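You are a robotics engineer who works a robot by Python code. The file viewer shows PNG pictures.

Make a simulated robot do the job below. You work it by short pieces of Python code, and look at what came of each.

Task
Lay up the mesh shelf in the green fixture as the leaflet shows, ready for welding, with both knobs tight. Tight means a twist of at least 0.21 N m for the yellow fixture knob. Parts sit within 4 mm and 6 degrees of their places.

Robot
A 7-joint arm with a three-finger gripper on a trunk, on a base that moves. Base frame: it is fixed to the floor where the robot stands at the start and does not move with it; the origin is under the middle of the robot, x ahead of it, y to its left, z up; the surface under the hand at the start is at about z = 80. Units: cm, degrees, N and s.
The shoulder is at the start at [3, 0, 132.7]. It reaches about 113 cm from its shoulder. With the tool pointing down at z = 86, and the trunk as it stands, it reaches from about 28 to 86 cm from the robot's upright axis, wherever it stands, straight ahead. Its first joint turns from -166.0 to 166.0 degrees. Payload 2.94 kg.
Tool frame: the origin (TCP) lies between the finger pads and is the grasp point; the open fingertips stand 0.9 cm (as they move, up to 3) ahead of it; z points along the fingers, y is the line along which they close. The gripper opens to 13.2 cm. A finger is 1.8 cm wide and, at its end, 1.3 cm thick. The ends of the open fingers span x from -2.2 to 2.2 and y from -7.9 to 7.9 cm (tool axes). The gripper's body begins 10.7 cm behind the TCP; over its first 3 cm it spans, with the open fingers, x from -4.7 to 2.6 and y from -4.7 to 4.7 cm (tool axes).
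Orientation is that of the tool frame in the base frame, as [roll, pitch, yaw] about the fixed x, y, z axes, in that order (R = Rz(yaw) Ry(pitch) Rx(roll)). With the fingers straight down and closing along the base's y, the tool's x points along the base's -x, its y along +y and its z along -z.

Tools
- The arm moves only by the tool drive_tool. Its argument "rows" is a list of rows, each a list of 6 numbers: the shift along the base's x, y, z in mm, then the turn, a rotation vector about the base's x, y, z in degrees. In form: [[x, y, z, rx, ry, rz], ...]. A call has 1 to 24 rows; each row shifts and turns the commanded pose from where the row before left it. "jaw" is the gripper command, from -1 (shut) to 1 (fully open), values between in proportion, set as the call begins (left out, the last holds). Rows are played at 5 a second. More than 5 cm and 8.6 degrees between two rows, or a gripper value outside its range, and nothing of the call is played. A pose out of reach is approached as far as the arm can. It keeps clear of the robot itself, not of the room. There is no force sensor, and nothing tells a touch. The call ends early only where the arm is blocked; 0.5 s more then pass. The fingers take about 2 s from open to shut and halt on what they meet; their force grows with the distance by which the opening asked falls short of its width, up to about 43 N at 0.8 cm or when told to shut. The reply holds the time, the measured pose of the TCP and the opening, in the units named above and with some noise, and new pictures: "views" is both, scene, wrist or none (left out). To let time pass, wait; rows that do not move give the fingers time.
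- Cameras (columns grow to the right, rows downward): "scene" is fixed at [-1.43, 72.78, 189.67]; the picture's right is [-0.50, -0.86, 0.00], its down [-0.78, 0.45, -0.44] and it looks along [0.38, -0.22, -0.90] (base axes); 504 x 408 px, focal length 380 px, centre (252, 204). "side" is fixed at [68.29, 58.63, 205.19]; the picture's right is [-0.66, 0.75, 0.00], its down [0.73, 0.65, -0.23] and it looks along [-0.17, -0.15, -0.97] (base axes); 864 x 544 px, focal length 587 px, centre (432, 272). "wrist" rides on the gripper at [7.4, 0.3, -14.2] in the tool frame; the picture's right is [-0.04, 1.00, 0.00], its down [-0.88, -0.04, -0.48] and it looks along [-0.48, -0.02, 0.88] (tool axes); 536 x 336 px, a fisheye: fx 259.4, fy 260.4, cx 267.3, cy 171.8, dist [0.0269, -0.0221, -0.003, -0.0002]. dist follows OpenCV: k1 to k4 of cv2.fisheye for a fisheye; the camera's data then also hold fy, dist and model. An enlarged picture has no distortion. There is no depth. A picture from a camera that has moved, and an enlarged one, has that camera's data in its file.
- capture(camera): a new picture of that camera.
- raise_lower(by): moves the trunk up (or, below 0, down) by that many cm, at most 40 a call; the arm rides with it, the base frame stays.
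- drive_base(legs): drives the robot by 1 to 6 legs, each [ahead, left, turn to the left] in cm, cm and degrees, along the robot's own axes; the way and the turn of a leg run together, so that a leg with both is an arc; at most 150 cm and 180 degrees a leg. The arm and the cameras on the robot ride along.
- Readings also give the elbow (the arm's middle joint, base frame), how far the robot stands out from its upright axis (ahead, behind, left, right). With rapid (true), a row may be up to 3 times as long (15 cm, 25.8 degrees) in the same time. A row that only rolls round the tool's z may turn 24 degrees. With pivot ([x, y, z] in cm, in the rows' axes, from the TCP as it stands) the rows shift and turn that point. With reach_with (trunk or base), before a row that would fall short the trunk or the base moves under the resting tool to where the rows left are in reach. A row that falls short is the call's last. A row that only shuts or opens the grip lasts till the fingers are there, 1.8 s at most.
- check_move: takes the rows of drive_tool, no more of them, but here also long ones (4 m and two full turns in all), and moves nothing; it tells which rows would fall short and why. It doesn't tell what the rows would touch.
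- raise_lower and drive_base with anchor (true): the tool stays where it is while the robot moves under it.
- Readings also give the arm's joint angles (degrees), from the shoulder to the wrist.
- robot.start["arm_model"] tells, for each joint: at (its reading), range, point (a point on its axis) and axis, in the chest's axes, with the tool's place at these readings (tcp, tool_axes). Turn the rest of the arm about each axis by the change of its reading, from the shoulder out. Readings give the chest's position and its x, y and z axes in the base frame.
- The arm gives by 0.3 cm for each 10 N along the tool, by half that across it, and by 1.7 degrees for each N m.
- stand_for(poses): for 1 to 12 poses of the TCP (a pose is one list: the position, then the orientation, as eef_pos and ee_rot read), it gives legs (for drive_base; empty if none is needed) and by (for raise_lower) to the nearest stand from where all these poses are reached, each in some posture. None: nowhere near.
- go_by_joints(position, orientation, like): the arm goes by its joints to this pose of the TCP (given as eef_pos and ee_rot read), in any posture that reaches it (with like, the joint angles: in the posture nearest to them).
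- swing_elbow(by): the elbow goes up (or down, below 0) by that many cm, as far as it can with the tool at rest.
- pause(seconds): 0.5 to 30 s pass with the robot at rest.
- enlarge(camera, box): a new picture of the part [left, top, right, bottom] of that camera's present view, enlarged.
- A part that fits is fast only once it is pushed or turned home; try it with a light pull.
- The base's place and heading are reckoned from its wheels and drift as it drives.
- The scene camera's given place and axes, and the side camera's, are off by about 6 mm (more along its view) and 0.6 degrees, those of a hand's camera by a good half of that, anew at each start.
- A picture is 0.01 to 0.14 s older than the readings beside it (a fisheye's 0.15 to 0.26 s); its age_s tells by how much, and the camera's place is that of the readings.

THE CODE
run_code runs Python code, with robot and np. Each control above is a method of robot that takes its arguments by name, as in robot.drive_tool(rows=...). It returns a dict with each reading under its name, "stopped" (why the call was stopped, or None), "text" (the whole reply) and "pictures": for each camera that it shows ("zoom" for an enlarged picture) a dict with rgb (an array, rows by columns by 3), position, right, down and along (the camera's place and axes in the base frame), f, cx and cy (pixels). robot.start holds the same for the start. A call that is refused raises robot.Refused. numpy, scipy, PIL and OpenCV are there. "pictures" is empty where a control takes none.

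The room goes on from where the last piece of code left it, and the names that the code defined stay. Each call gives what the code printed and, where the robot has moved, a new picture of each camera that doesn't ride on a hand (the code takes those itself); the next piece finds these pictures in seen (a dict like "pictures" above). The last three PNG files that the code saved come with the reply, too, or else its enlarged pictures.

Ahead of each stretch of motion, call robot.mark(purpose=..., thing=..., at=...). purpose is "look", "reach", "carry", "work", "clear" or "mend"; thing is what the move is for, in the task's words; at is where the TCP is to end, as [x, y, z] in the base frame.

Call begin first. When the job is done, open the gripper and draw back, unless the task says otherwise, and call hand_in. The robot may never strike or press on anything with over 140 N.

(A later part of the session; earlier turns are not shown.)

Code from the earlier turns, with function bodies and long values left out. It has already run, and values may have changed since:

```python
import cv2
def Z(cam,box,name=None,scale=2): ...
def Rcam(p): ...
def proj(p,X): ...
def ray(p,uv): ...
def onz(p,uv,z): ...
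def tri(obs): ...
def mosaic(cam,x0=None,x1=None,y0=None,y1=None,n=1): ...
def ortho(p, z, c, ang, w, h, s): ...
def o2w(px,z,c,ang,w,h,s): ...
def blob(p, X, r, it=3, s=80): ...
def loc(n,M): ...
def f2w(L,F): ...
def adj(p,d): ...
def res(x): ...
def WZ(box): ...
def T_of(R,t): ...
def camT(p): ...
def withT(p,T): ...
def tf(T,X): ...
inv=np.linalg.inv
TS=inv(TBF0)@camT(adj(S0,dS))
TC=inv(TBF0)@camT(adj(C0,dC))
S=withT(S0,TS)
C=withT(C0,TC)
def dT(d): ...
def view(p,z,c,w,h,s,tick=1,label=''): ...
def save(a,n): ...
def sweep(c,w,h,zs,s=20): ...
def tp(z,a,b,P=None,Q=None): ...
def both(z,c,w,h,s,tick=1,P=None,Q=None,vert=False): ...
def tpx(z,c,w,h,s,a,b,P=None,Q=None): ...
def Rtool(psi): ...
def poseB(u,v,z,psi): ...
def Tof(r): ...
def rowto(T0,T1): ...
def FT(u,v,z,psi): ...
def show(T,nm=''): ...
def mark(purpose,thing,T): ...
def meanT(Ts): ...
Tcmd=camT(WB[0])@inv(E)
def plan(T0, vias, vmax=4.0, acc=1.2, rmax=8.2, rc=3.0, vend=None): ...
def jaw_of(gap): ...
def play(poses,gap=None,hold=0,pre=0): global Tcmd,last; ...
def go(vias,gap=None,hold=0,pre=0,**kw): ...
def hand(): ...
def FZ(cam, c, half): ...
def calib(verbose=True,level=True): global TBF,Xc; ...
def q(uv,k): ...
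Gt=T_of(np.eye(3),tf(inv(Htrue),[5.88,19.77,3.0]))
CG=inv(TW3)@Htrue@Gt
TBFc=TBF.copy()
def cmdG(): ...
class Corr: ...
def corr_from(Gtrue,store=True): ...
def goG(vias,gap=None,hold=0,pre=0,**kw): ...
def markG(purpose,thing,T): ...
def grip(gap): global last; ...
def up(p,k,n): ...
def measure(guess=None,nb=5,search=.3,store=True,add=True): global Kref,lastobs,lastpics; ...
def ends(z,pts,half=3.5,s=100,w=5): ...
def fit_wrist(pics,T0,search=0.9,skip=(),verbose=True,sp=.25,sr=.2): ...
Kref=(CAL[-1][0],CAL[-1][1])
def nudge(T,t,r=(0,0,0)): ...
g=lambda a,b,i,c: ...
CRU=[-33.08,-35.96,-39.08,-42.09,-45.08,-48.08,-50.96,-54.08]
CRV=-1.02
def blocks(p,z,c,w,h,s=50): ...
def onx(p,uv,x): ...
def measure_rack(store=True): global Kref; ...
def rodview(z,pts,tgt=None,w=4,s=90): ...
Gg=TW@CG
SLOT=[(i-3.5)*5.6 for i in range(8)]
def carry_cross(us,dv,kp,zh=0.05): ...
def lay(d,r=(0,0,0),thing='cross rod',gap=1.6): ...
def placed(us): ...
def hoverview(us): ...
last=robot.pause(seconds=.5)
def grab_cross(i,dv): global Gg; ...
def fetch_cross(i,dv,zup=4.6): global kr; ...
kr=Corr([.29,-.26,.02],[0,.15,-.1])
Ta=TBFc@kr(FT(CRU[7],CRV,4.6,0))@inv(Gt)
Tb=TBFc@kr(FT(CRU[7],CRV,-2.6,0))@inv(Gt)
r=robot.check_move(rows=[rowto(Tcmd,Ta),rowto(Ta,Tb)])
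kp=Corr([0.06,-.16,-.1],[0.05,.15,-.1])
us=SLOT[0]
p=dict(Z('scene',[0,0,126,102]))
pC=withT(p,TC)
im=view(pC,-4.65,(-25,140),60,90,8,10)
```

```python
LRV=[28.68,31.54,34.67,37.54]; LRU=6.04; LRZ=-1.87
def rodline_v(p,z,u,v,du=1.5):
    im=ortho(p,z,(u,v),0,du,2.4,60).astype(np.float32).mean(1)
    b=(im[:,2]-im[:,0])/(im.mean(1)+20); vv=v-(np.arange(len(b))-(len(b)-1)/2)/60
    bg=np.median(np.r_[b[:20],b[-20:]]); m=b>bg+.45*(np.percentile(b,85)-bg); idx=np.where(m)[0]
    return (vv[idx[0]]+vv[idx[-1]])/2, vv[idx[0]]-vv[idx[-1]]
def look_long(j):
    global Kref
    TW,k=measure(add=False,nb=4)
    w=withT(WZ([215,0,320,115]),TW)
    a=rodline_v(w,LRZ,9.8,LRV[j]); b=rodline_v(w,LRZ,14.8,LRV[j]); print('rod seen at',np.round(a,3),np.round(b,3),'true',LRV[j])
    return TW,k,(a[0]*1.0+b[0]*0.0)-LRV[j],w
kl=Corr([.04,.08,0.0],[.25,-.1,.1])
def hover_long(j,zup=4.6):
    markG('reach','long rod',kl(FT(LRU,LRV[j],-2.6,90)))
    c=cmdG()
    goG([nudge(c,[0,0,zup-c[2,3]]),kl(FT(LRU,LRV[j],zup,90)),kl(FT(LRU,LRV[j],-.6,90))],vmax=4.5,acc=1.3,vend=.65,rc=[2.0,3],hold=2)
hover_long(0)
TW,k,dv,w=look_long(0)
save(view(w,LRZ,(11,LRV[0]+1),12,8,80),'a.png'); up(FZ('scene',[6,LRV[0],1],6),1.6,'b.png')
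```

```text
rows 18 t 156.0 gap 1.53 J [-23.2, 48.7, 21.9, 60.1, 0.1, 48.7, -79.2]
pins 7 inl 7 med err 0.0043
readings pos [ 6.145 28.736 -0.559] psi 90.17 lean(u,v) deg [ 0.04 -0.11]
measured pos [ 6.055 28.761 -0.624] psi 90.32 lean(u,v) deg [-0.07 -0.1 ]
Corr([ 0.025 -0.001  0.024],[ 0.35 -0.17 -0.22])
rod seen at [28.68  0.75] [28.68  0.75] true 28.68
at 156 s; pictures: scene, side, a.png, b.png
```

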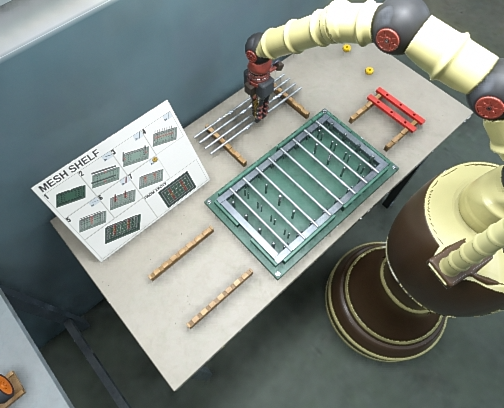

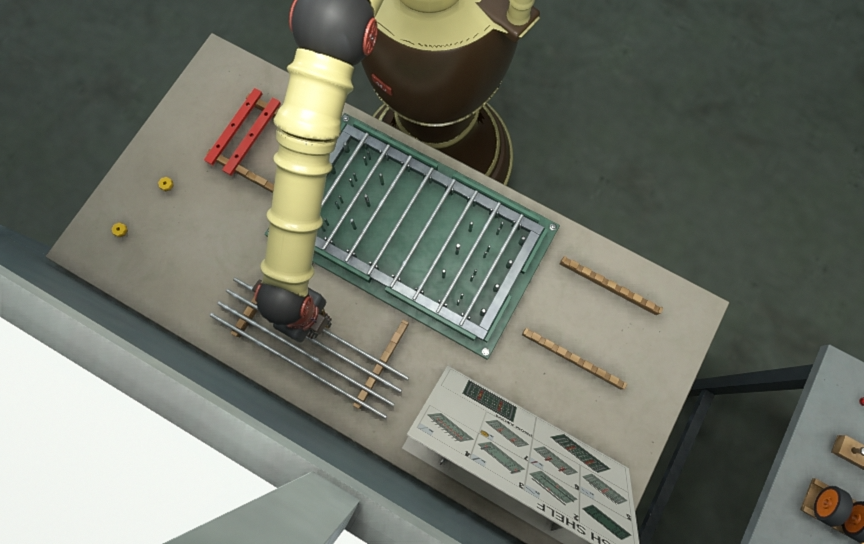

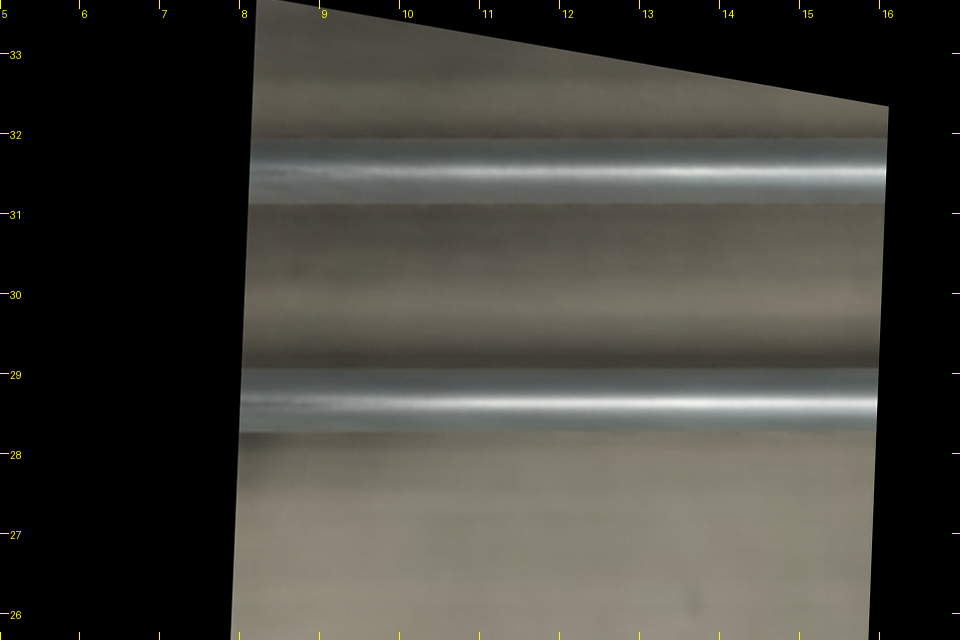

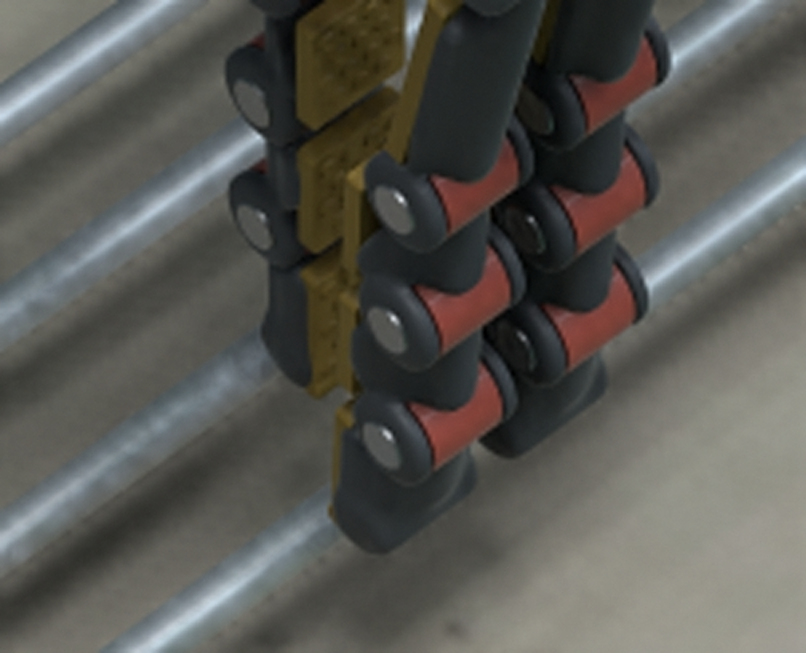

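```python
def grab_long(j):
    global Gg
    goG([kl(FT(LRU,LRV[j],-2.6,90))],vmax=1.2,acc=.6,vend=.5)
    grip(0); assert .6<last['finger_gap']<.95
    TW,k=measure(add=False,nb=4); Gg=TW@CG
def carry_long(vs,du,kp,zup=4.9):
    markG('carry','long rod',kp(FT(du,vs,-.6,90)))
    c=cmdG()
    goG([nudge(c,[0,0,zup-c[2,3]]),kp(FT(du,vs,zup,90)),kp(FT(du,vs,.95,90))],vmax=4,acc=.9,vend=.6,rc=[3,2.2],hold=2)
def longview(z,vs):
    im,_=rodview(z,[(-20.7,vs),(20.7,vs)],(-21.6,21.6,vs-.4,vs+.4)); return im
kl=Corr([.025,0,.02],[.3,-.15,-.1])
grab_long(0)
kp=Corr([.03,.03,-.05],[.3,-.2,.0])
vs=9; carry_long(vs,Gg[0,3]-LRU,kp,3.6)
TW,k2=measure(add=False)
save(longview(1.7,vs),'a.png')
```

```text
rows 4 t 157.3 gap 1.53 J [-23.3, 50.1, 22.3, 59.5, 0.1, 47.4, -78.6]
grip t 159.2 gap 0.74 None
pins 2 inl 2 med err 0.0022
readings pos [ 5.945 28.76  -2.631] psi 89.95 lean(u,v) deg [ 0.14 -0.16]
measured pos [ 5.997 28.613 -2.566] psi 89.95 lean(u,v) deg [ 0.15 -0.17]
Corr([ 0.068  0.067 -0.014],[ 0.47  0.   -0.05])
rows 12 t 162.0 gap 0.74 J [-33.3, 24.0, 34.7, 88.6, -0.1, 32.1, -68.5]
pins 20 inl 19 med err 0.0151
readings pos [-0.162  8.754  1.037] psi 89.95 lean(u,v) deg [ 0.17 -0.16]
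measured pos [-0.084  9.057  1.093] psi 89.75 lean(u,v) deg [-0.25  0.01]
Corr([ 0.071 -0.027 -0.193],[ 0.29 -0.45  0.25])
at 162 s; pictures: scene, side, a.png
```

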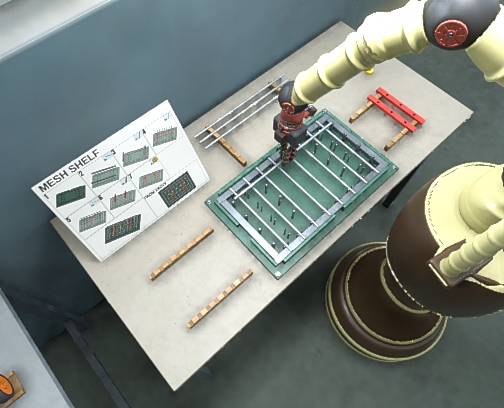

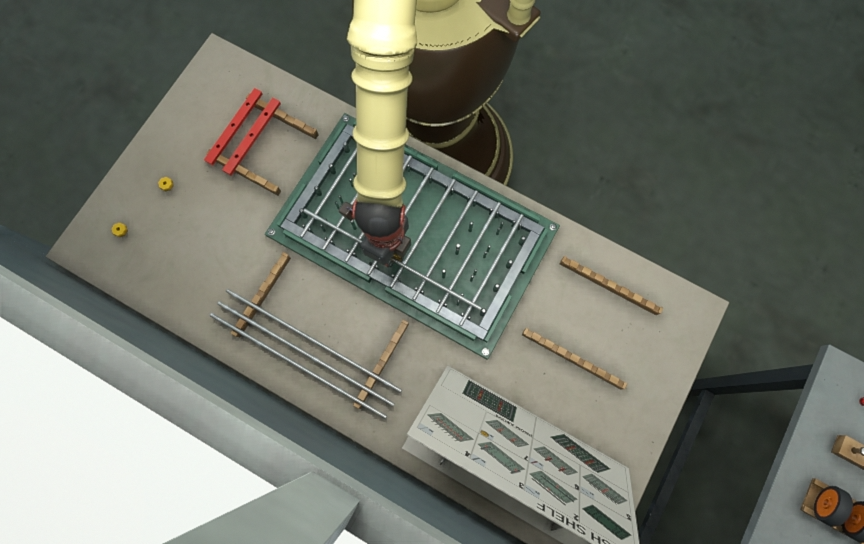

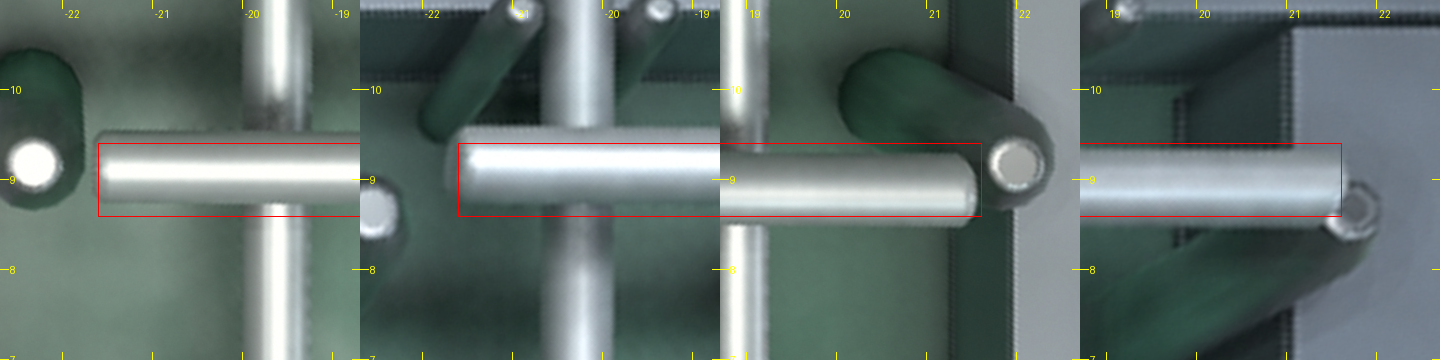

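```python
lay([.07,-.01,-1.58],[0,0,.33],thing='long rod')
save(longview(.15,vs),'b.png')
hover_long(1)
TW,k,dv,w=look_long(1)
save(longview(.15,vs),'a.png')
```

```text
rows 4 t 163.1 gap 0.74 J [-33.2, 25.5, 35.2, 87.9, -0.1, 31.0, -69.2]
grip t 163.9 gap 1.59 None
rows 12 t 166.8 gap 1.59 J [-22.9, 53.3, 19.4, 53.9, 0.0, 52.9, -79.0]
pins 4 inl 4 med err 0.0034
readings pos [ 6.124 31.765 -0.338] psi 89.73 lean(u,v) deg [-0.23 -0.05]
measured pos [ 6.1   31.578 -0.362] psi 89.68 lean(u,v) deg [-0.15 -0.04]
Corr([-0.035 -0.038 -0.218],[ 0.34 -0.3   0.22])
rod seen at [31.573  0.75 ] [31.557  0.75 ] true 31.54
at 167 s; pictures: scene, side, b.png, a.png
```

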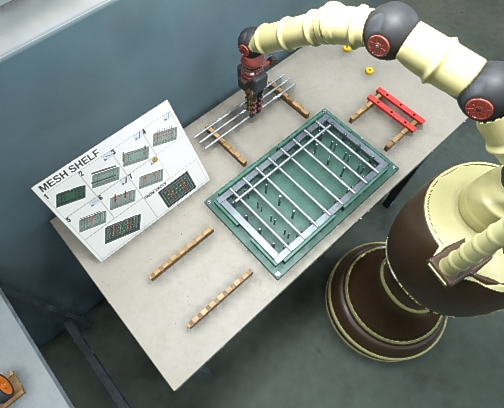

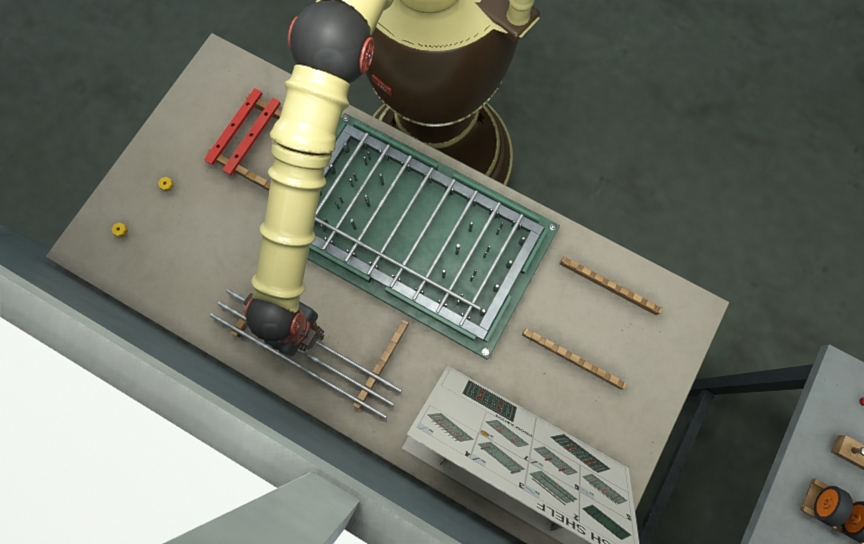

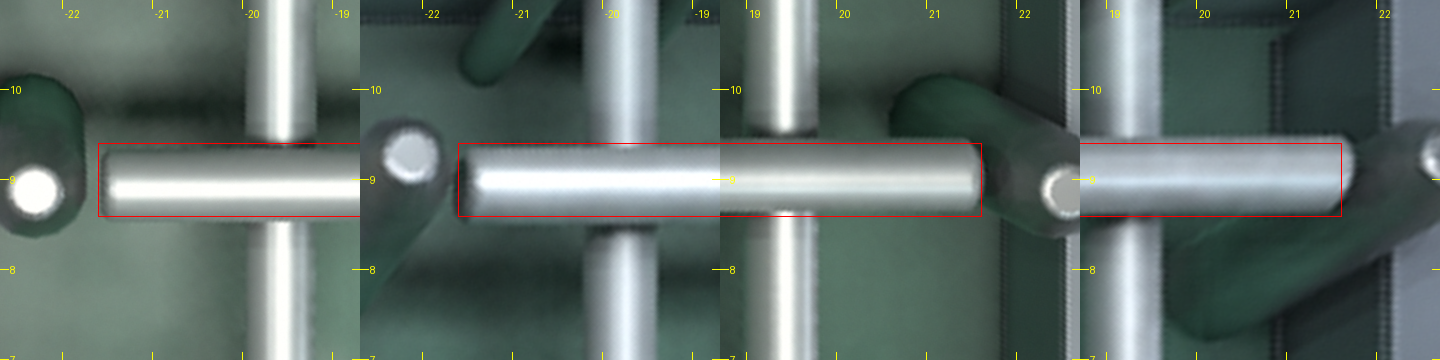

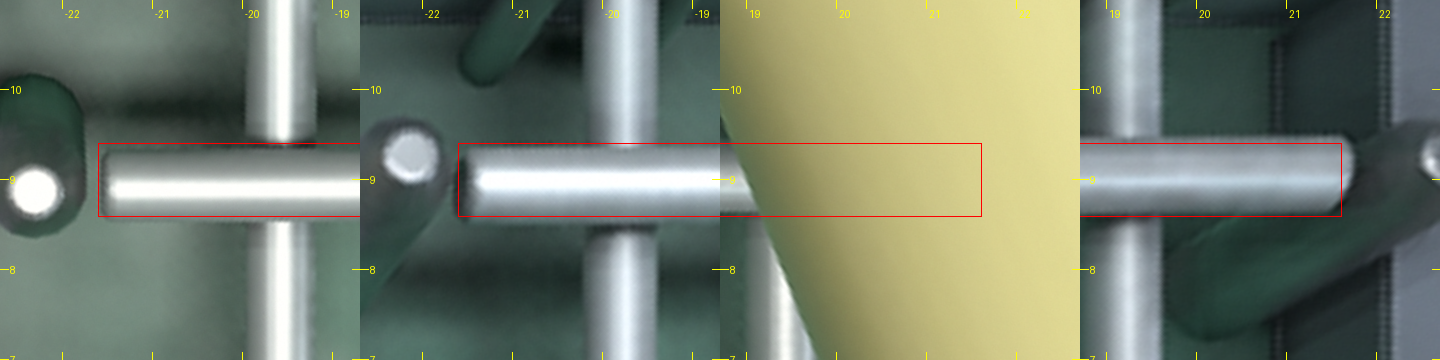

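```python
kl=Corr([0,0,-.05],[.33,-.2,.05])
grab_long(1)
kp=Corr([.08,.0,-.08],[.3,-.3,.15])
vs=3; carry_long(vs,Gg[0,3]-LRU,kp,4.2)
TW,k2=measure(add=False)
save(longview(1.7,vs),'a.png')
```

```text
rows 4 t 168.0 gap 1.59 J [-22.9, 55.0, 19.7, 53.2, 0.0, 51.6, -79.0]
grip t 168.9 gap 0.77 None
pins 0 inl 0 med err None
readings pos [ 5.906 31.549 -2.616] psi 89.59 lean(u,v) deg [0.06 0.21]
measured pos [ 5.906 31.549 -2.616] psi 89.59 lean(u,v) deg [0.06 0.21]
Corr([ 0.134 -0.009 -0.034],[ 0.12 -0.14  0.46])
rows 15 t 172.4 gap 0.77 J [-35.9, 17.4, 38.6, 95.9, -0.5, 27.6, -66.0]
pins 14 inl 14 med err 0.0033
readings pos [-0.179  3.007  1.16 ] psi 90.08 lean(u,v) deg [-0.06  0.1 ]
measured pos [-0.147  2.919  1.096] psi 90.21 lean(u,v) deg [0.06 0.19]
Corr([ 0.093  0.081 -0.226],[ 0.11 -0.24 -0.06])
at 172 s; pictures: scene, side, a.png
```

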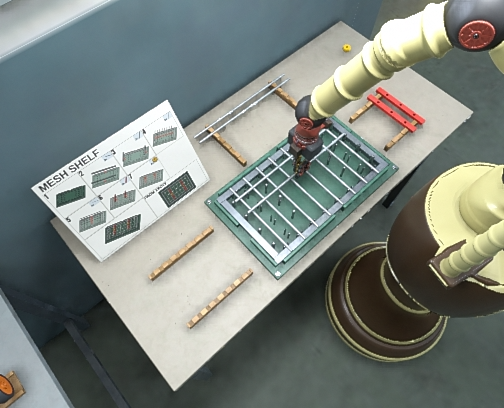

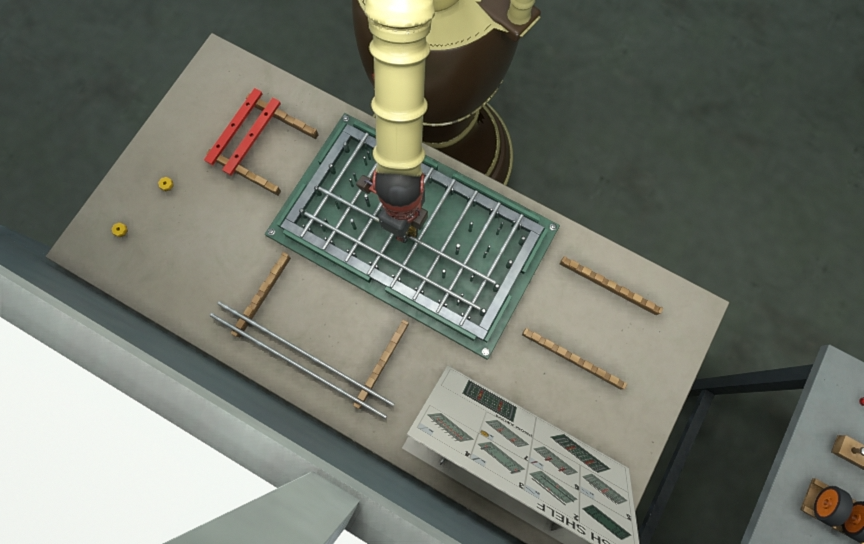

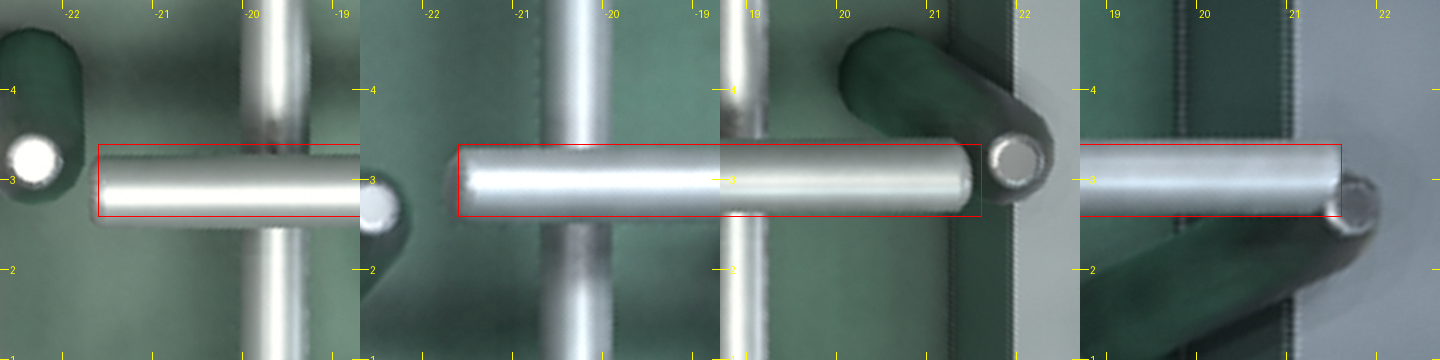

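```python
lay([.12,.04,-1.59],[0,-.1,-.15],thing='long rod')
save(longview(.15,vs),'b.png')
kl=Corr([0.03,-.03,-.03],[.25,-.2,.2])
hover_long(2)
TW,k,dv,w=look_long(2)
up(FZ('scene',[6,LRV[2],1],6),1.6,'a.png')
```

```text
rows 4 t 173.5 gap 0.77 J [-35.8, 19.0, 39.2, 95.1, -0.8, 26.2, -65.8]
grip t 174.2 gap 1.58 None
rows 14 t 177.8 gap 1.58 J [-22.6, 59.2, 16.2, 46.6, -0.4, 57.5, -79.5]
pins 0 inl 0 med err None
readings pos [ 6.062 34.433 -0.505] psi 90.14 lean(u,v) deg [0.17 0.11]
measured pos [ 6.062 34.433 -0.505] psi 90.14 lean(u,v) deg [0.17 0.11]
Corr([ 0.008  0.207 -0.125],[ 0.14 -0.03  0.06])
rod seen at [34.52  0.75] [34.52  0.75] true 34.67
at 178 s; pictures: scene, side, b.png, a.png
```

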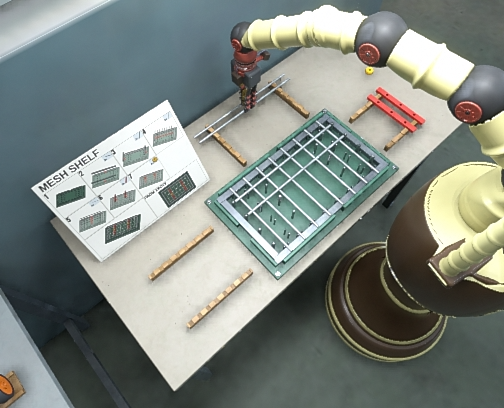

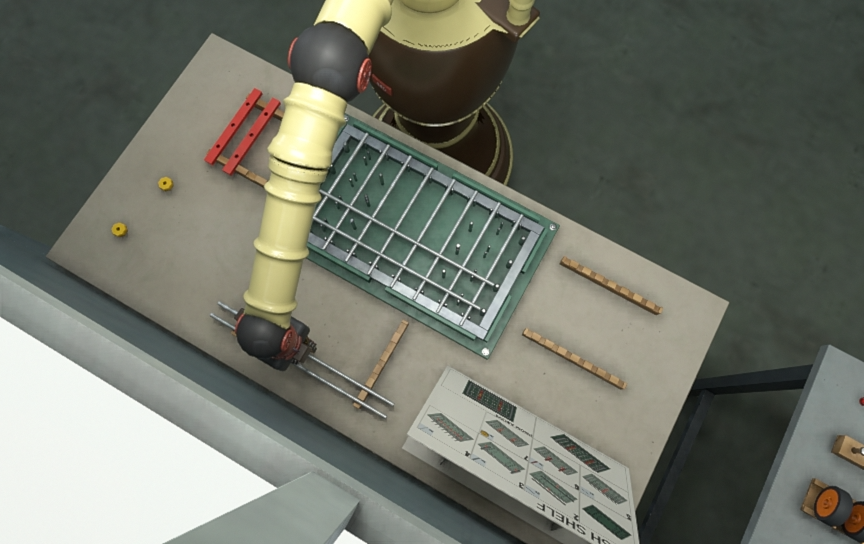

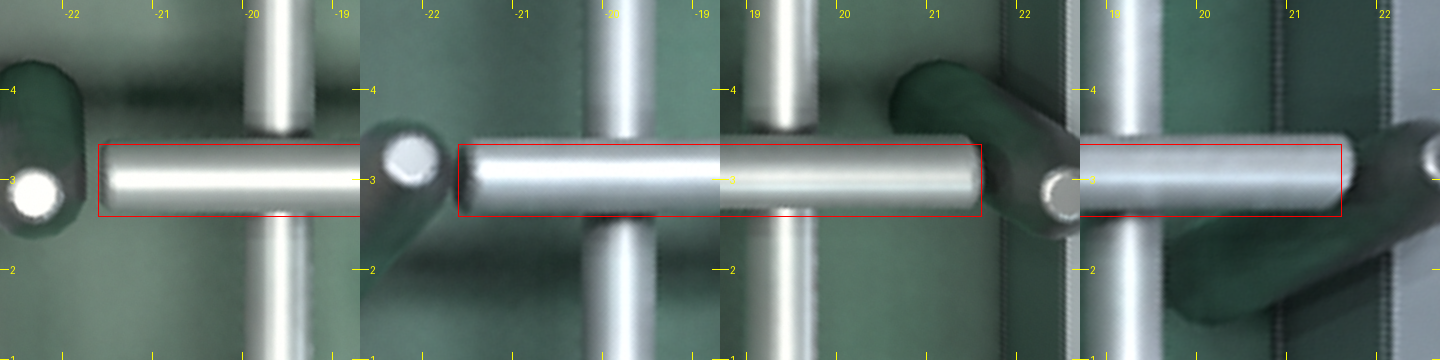

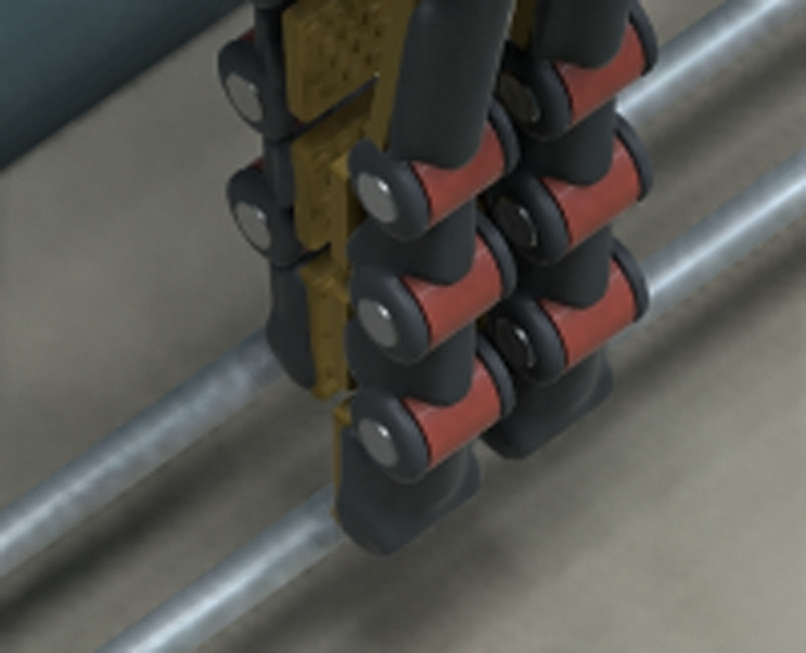

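```python
w=withT(WZ([170,0,320,115]),TW)
a=rodline_v(w,LRZ,11,34.52,3); b=rodline_v(w,LRZ,11,37.39,3); print(a,b,'height error',(2.87/(b[0]-a[0])-1)*(TW[2,3]-LRZ))
kl=Corr([0.03,.04,-.05],[.2,-.15,.1])
grab_long(2)
kp=Corr([.14,.08,-.15],[.15,-.3,.05])
vs=-3; carry_long(vs,0,kp,4.9)
TW,k2=measure(add=False)
save(longview(1.7,vs),'a.png')
```

```text
(np.float64(34.52), np.float64(0.75)) (np.float64(37.39), np.float64(0.7833333333333314)) height error 1.567856790237615e-14
rows 4 t 178.8 gap 1.58 J [-22.6, 61.1, 16.3, 45.6, -0.4, 56.6, -79.5]
grip t 180.0 gap 0.76 None
pins 0 inl 0 med err None
readings pos [ 5.99  34.63  -2.506] psi 90.23 lean(u,v) deg [-0.05  0.33]
measured pos [ 5.99  34.63  -2.506] psi 90.23 lean(u,v) deg [-0.05  0.33]
Corr([ 0.08   0.08  -0.144],[-0.13 -0.2  -0.13])
rows 18 t 184.1 gap 0.76 J [-38.6, 11.4, 42.0, 102.7, -0.3, 23.7, -63.4]
pins 14 inl 13 med err 0.0083
readings pos [ 0.059 -2.919  1.004] psi 90.17 lean(u,v) deg [0.04 0.01]
measured pos [ 0.038 -3.005  1.136] psi 90.22 lean(u,v) deg [0.19 0.15]
Corr([ 0.102  0.085 -0.336],[-0.   -0.11 -0.17])
at 184 s; pictures: scene, side, a.png
```

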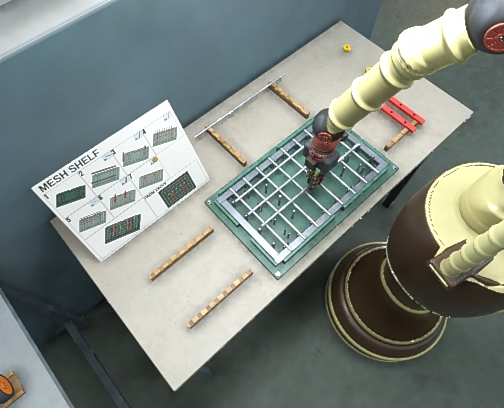

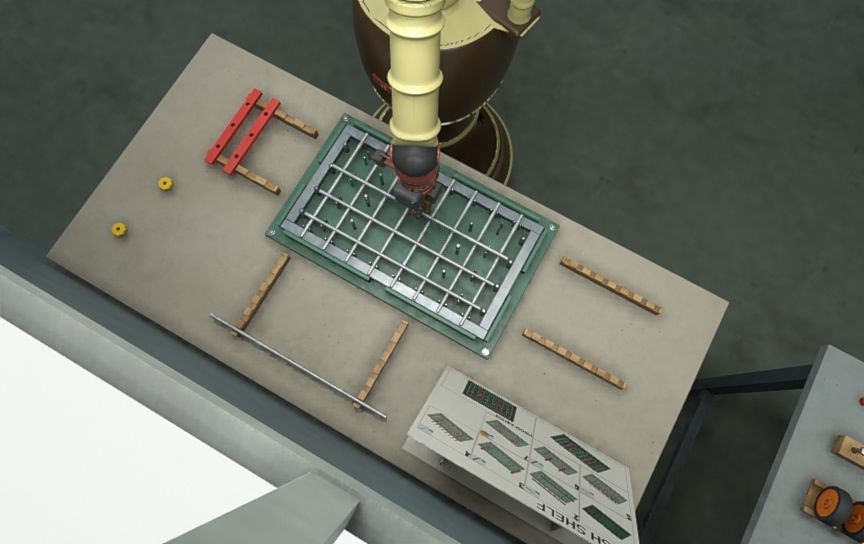

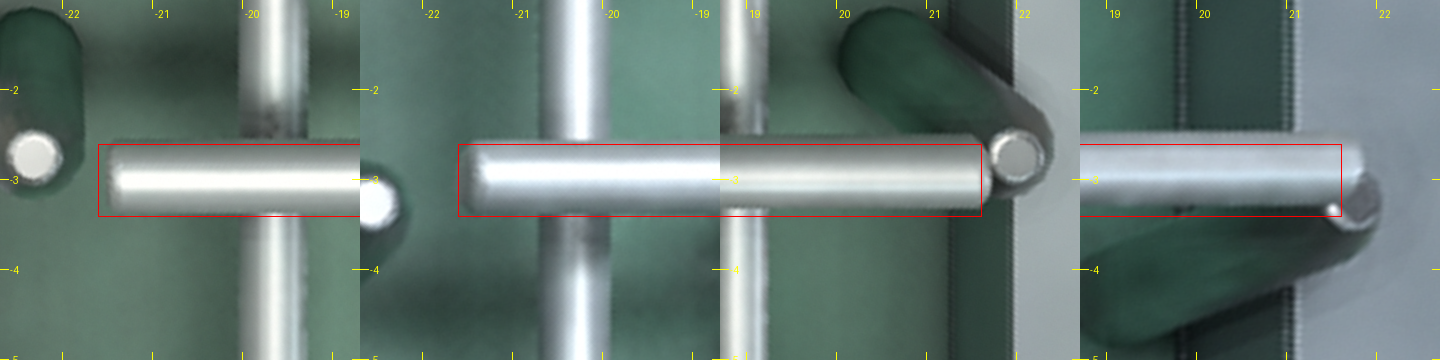

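```python
lay([-.1,-.06,-1.57],[0,0,-.08],thing='long rod')
save(longview(.15,vs),'b.png')
kl=Corr([0.0,.05,-.03],[.1,-.15,.05])
Ta=TBFc@kl(FT(LRU,LRV[3],4.6,90))@inv(Gt); Tb=TBFc@kl(FT(LRU,LRV[3],-2.6,90))@inv(Gt)
r=robot.check_move(rows=[rowto(Tcmd,Ta),rowto(Ta,Tb)]); print(r['text']); assert 'every row' in r['text']
hover_long(3)
TW,k,dv,w=look_long(3)
up(FZ('scene',[6,LRV[3],1],6),1.6,'a.png')
```

```text
rows 4 t 185.7 gap 0.76 J [-38.7, 12.9, 42.9, 101.9, -0.3, 22.1, -63.4]
grip t 186.7 gap 1.6 None
every row is in reach
rows 16 t 191.1 gap 1.6 J [-22.2, 66.2, 12.0, 38.2, -0.2, 63.2, -80.1]
pins 0 inl 0 med err None
readings pos [ 5.981 37.28  -0.189] psi 90.32 lean(u,v) deg [0.25 0.05]
measured pos [ 5.981 37.28  -0.189] psi 90.32 lean(u,v) deg [0.25 0.05]
Corr([ 0.059  0.31  -0.441],[ 0.05  0.1  -0.27])
rod seen at [37.265  0.767] [37.265  0.767] true 37.54
at 191 s; pictures: scene, side, b.png, a.png
```

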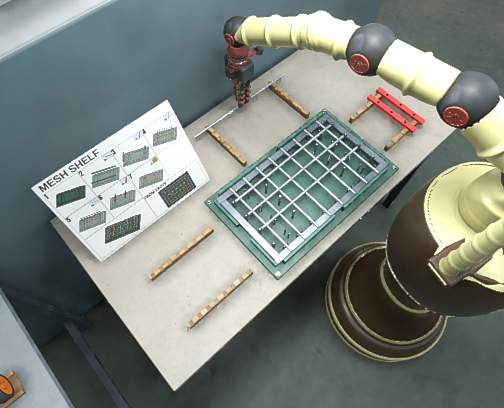

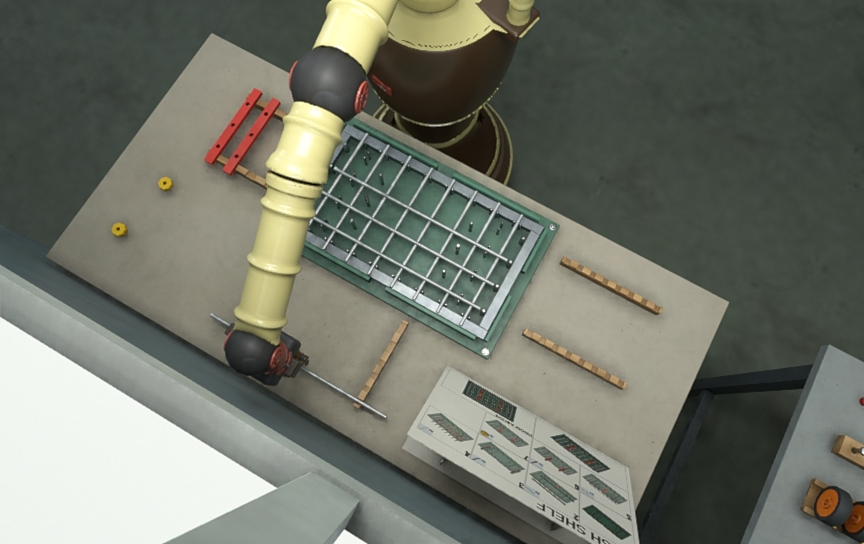

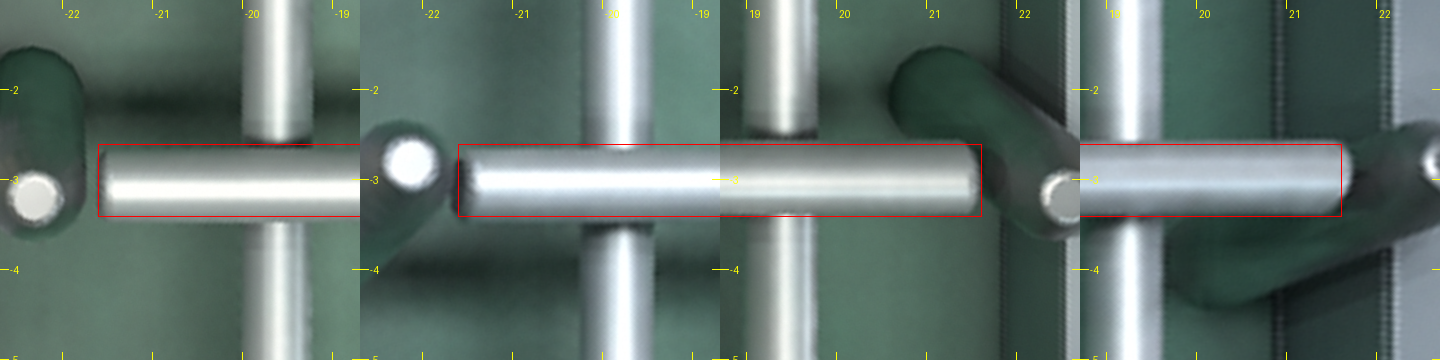

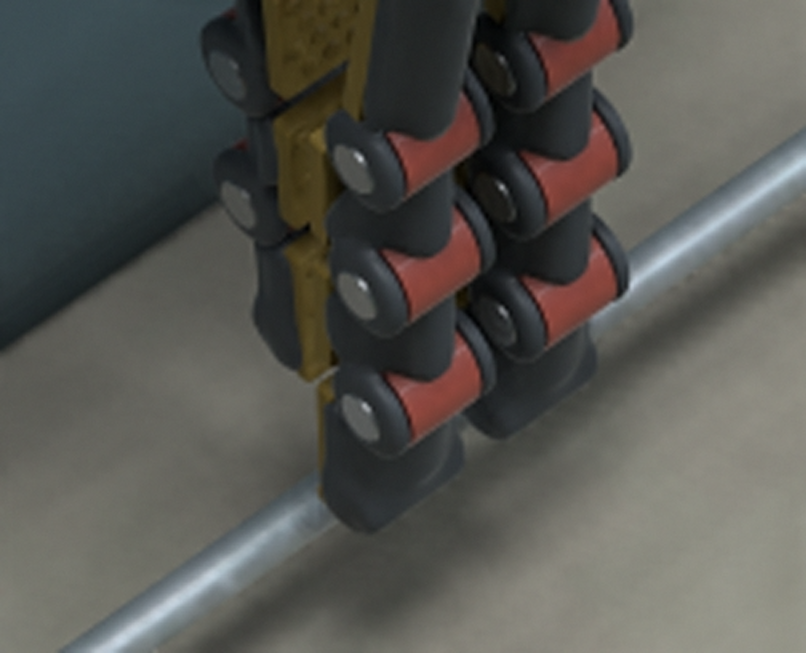

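```python
def onv(p,uv,v): d=ray(p,uv); return p['position']+d*(v-p['position'][1])/d[1]
pa=FZ('scene',[6,LRV[3],1],6); pb=FZ('scene',[6,LRV[2],1],6); pc=FZ('scene',[6,LRV[0],1],6)
A=[onv(pa,q((323,497),1.6),37.555-.83),onv(pb,q((335,518),1.6),34.58-.83),onv(pc,q((330,515),1.6),28.76-.83)]; print(A)
zerr=(A[0][2]-A[2][2]-0.624)-(-0.6); print('z above command',zerr)
kl=Corr([0.0,.03,-.03-np.clip(zerr,0,.3)*.6],[.1,-.1,0])
grab_long(3)
kp=Corr([.08,.1,-.2],[.1,-.2,-.05])
vs=-9; carry_long(vs,0,kp,4.9)
TW,k2=measure(add=False)
save(longview(1.7,vs),'a.png')
```

```text
[array([ 3.92 , 36.725, -0.612]), array([ 3.881, 33.75 , -0.521]), array([ 3.909, 27.93 , -0.59 ])]
z above command -0.04585113959245657
rows 4 t 192.2 gap 1.6 J [-22.2, 68.1, 12.0, 37.3, -0.2, 62.3, -80.1]
grip t 193.3 gap 0.77 None
pins 0 inl 0 med err None
readings pos [ 5.872 37.425 -2.219] psi 90.28 lean(u,v) deg [-0.06  0.11]
measured pos [ 5.872 37.425 -2.219] psi 90.28 lean(u,v) deg [-0.06  0.11]
Corr([ 0.168  0.145 -0.411],[-0.01 -0.16 -0.28])
rows 20 t 198.7 gap 0.77 J [-42.4, 6.4, 44.9, 109.4, -1.0, 19.1, -58.9]
pins 11 inl 11 med err 0.0097
readings pos [ 0.172 -9.165  0.93 ] psi 90.24 lean(u,v) deg [0.42 0.23]
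measured pos [ 0.068 -9.044  1.049] psi 90.23 lean(u,v) deg [0.33 0.17]
Corr([ 0.012  0.144 -0.299],[-0.06  0.13 -0.28])
at 199 s; pictures: scene, side, a.png
```

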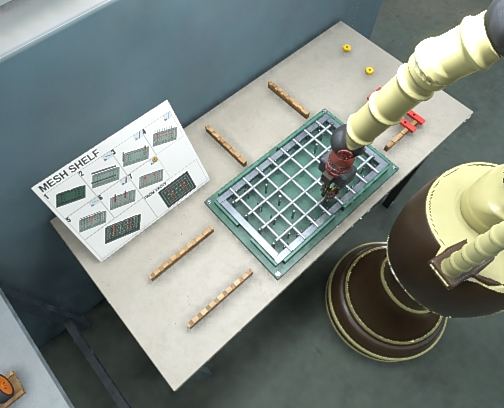

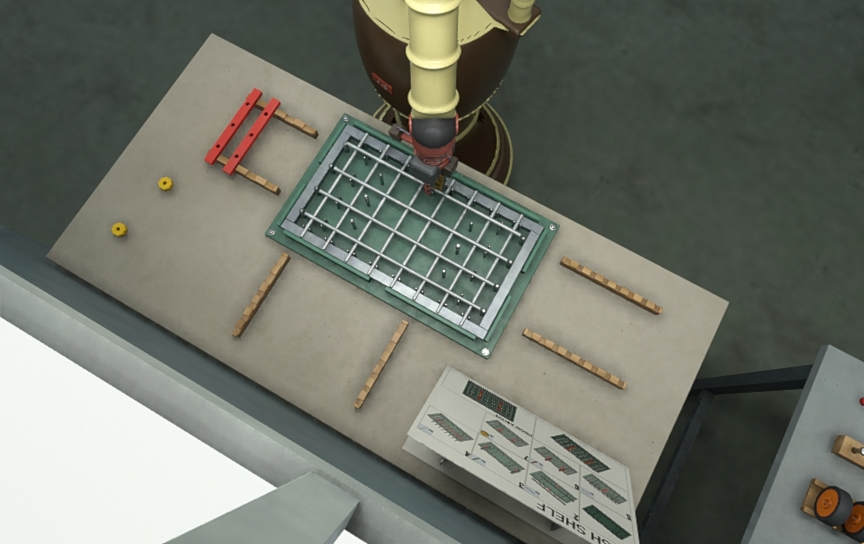

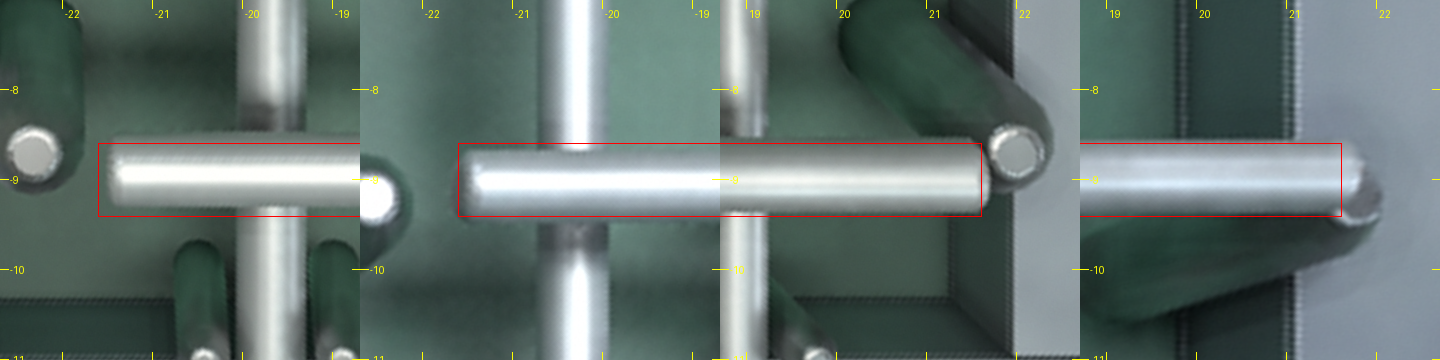

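```python
lay([-.09,-.01,-1.37],[0,.33,0],thing='long rod',gap=3.3)
save(longview(.15,vs),'b.png')
```

```text
rows 4 t 199.9 gap 0.77 J [-42.2, 7.7, 45.8, 108.7, 0.9, 17.3, -60.9]
grip t 201.0 gap 3.29 None
at 201 s; pictures: scene, side, b.png
```

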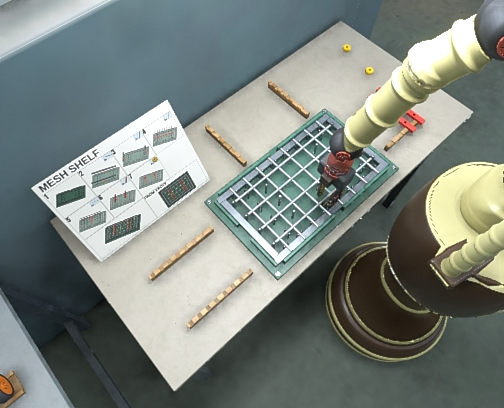

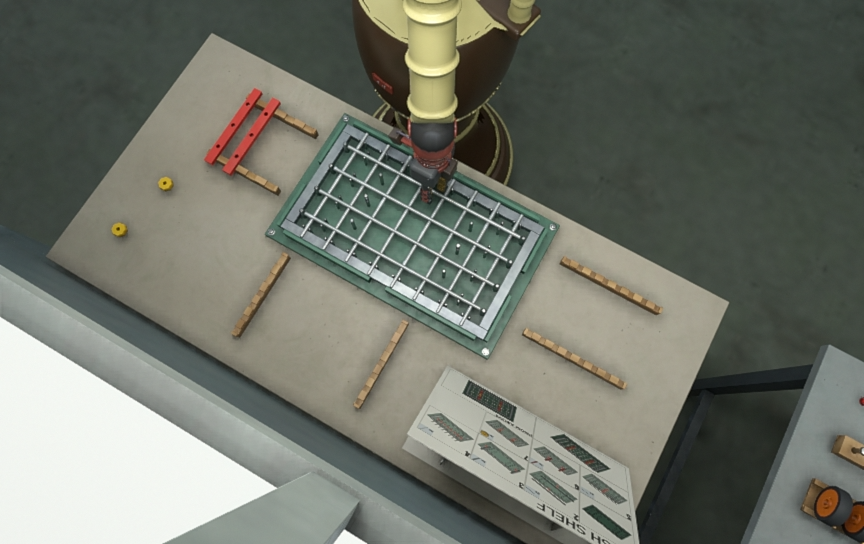

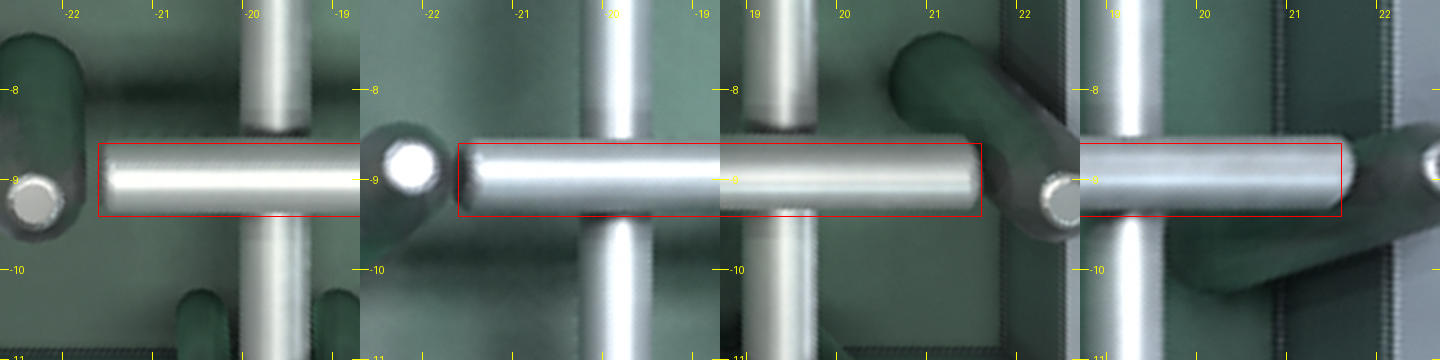

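```python
kc=Corr([-.05,.08,-.12],[.1,-.25,-.1])
markG('reach','red clamp bar',kc(FT(42.52,-1.01,-2.1,0)))
c=cmdG()
goG([nudge(c,[0,0,4.8-c[2,3]]),kc(FT(42.52,-1.01,4.8,0)),kc(FT(42.52,-1.01,0,0))],vmax=4.5,acc=1.3,vend=.65,rc=[2.2,3],hold=2)
TW,k=measure(add=False,nb=3)
w=withT(WZ([190,0,350,130]),TW)
save(view(w,-1.05,(43.5,-5),12,9,80),'a.png')
save(longview(.15,-9),'b.png')
```

```text
rows 18 t 205.6 gap 3.29 J [14.9, 15.4, 41.4, 98.4, -0.5, 24.5, -26.5]
pins 1 inl 1 med err 0.0003
readings pos [42.419 -0.923  0.241] psi -0.03 lean(u,v) deg [0.19 0.12]
measured pos [42.519 -0.98   0.094] psi -0.01 lean(u,v) deg [0.22 0.12]
Corr([-0.049  0.05  -0.214],[-0.02 -0.03 -0.09])
at 206 s; pictures: scene, side, a.png, b.png
```

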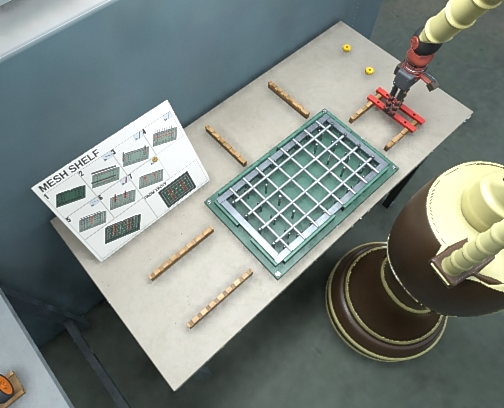

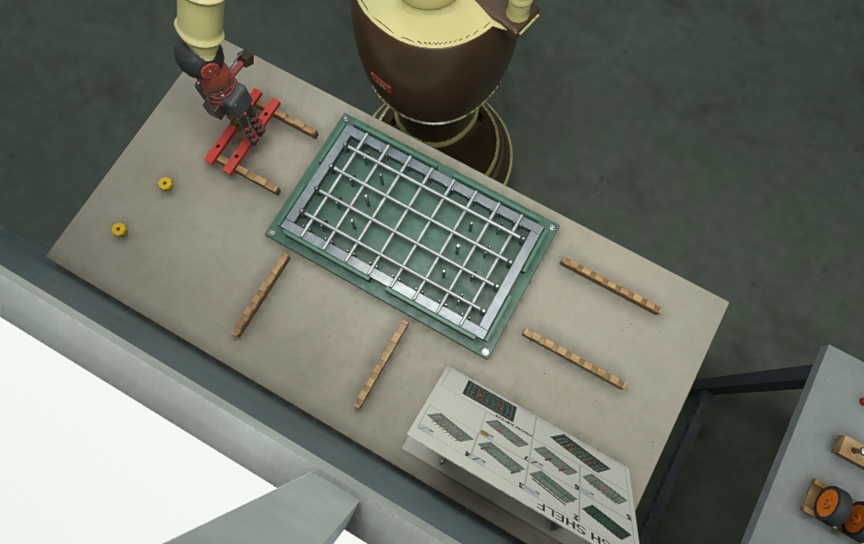

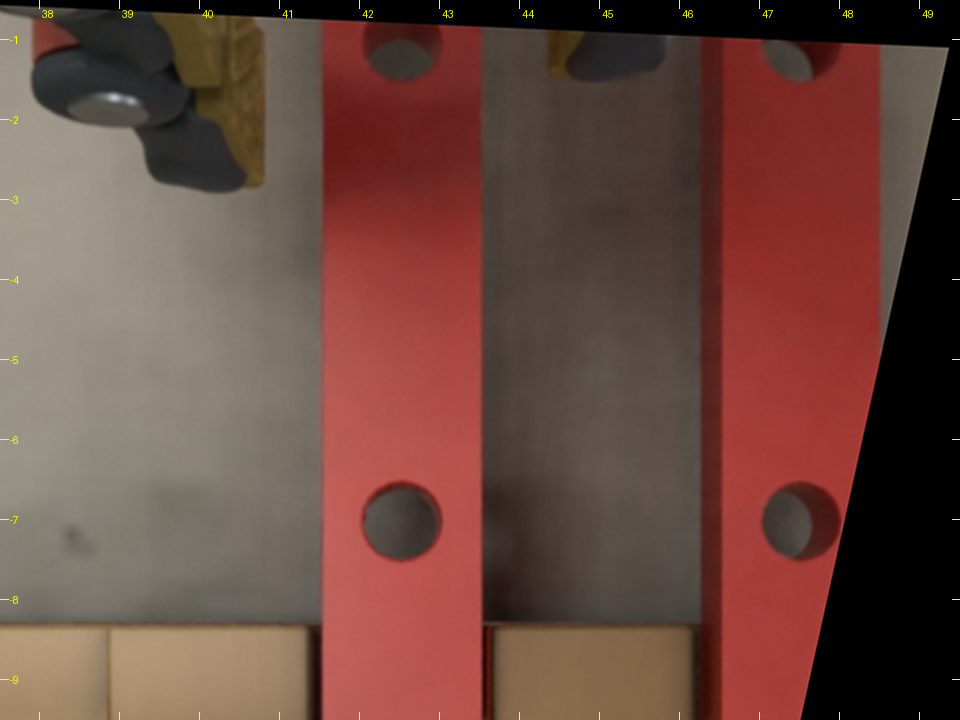

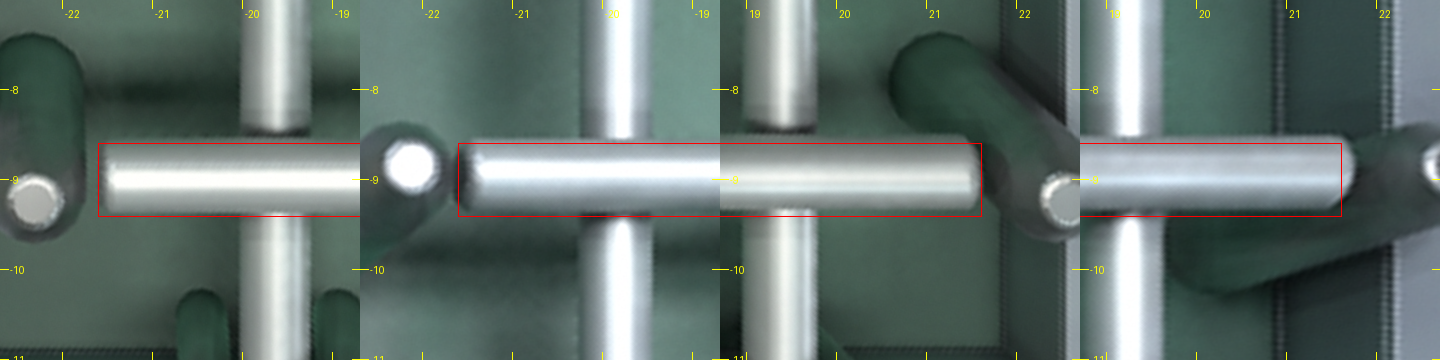

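```python
kc=Corr([-.05,.06,-.18],[.05,-.1,-.1])
goG([kc(FT(42.52,-1.01,-2.05,0))],vmax=1.2,acc=.6,vend=.5)
grip(0); assert 1.7<last['finger_gap']<2.2
def carry_clamp(us,kp):
    markG('carry','red clamp bar',kp(FT(us,0,.8,0)))
    c=cmdG()
    goG([nudge(c,[0,0,5.6-c[2,3]]),kp(FT(us,0,5.6,0)),kp(FT(us,0,4.0,0))],vmax=4.5,acc=1,vend=.6,rc=[4,1.6],hold=2)
def clampview(us,z):
    rows=[]
    for v in (6,-6):
        a=FZ('side',[us,v,z],4.5); b=FZ('scene',[us,v,z],3.8)
        for p in (a,b):
            im=view(p,z,(us,v),4,4,90,1).copy(); cv2.circle(im,(180,180),45,(0,255,255),1); rows.append(im)
    return np.hstack(rows)
kp=Corr([.05,.02,-.18],[0,-.1,-.1])
us=11.2; carry_clamp(us,kp)
TW,k2=measure(add=False)
save(clampview(us,5.0),'a.png')
w=WZ([215,0,320,170]); up(w,1.5,'b.png')
```

```text
rows 4 t 206.7 gap 3.29 J [14.9, 17.6, 42.4, 97.2, -0.5, 22.5, -26.6]
grip t 207.9 gap 2.0 None
rows 15 t 212.2 gap 2.0 J [-23.9, 7.8, 41.0, 104.7, -0.4, 26.3, 12.2]
pins 26 inl 21 med err 0.0181
readings pos [11.271 -0.081  4.095] psi 0.02 lean(u,v) deg [ 0.25 -0.05]
measured pos [11.186  0.105  4.005] psi 0.02 lean(u,v) deg [ 0.27 -0.09]
Corr([ 0.064 -0.085 -0.185],[ 0.09  0.17 -0.12])
at 212 s; pictures: scene, side, a.png, b.png
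```

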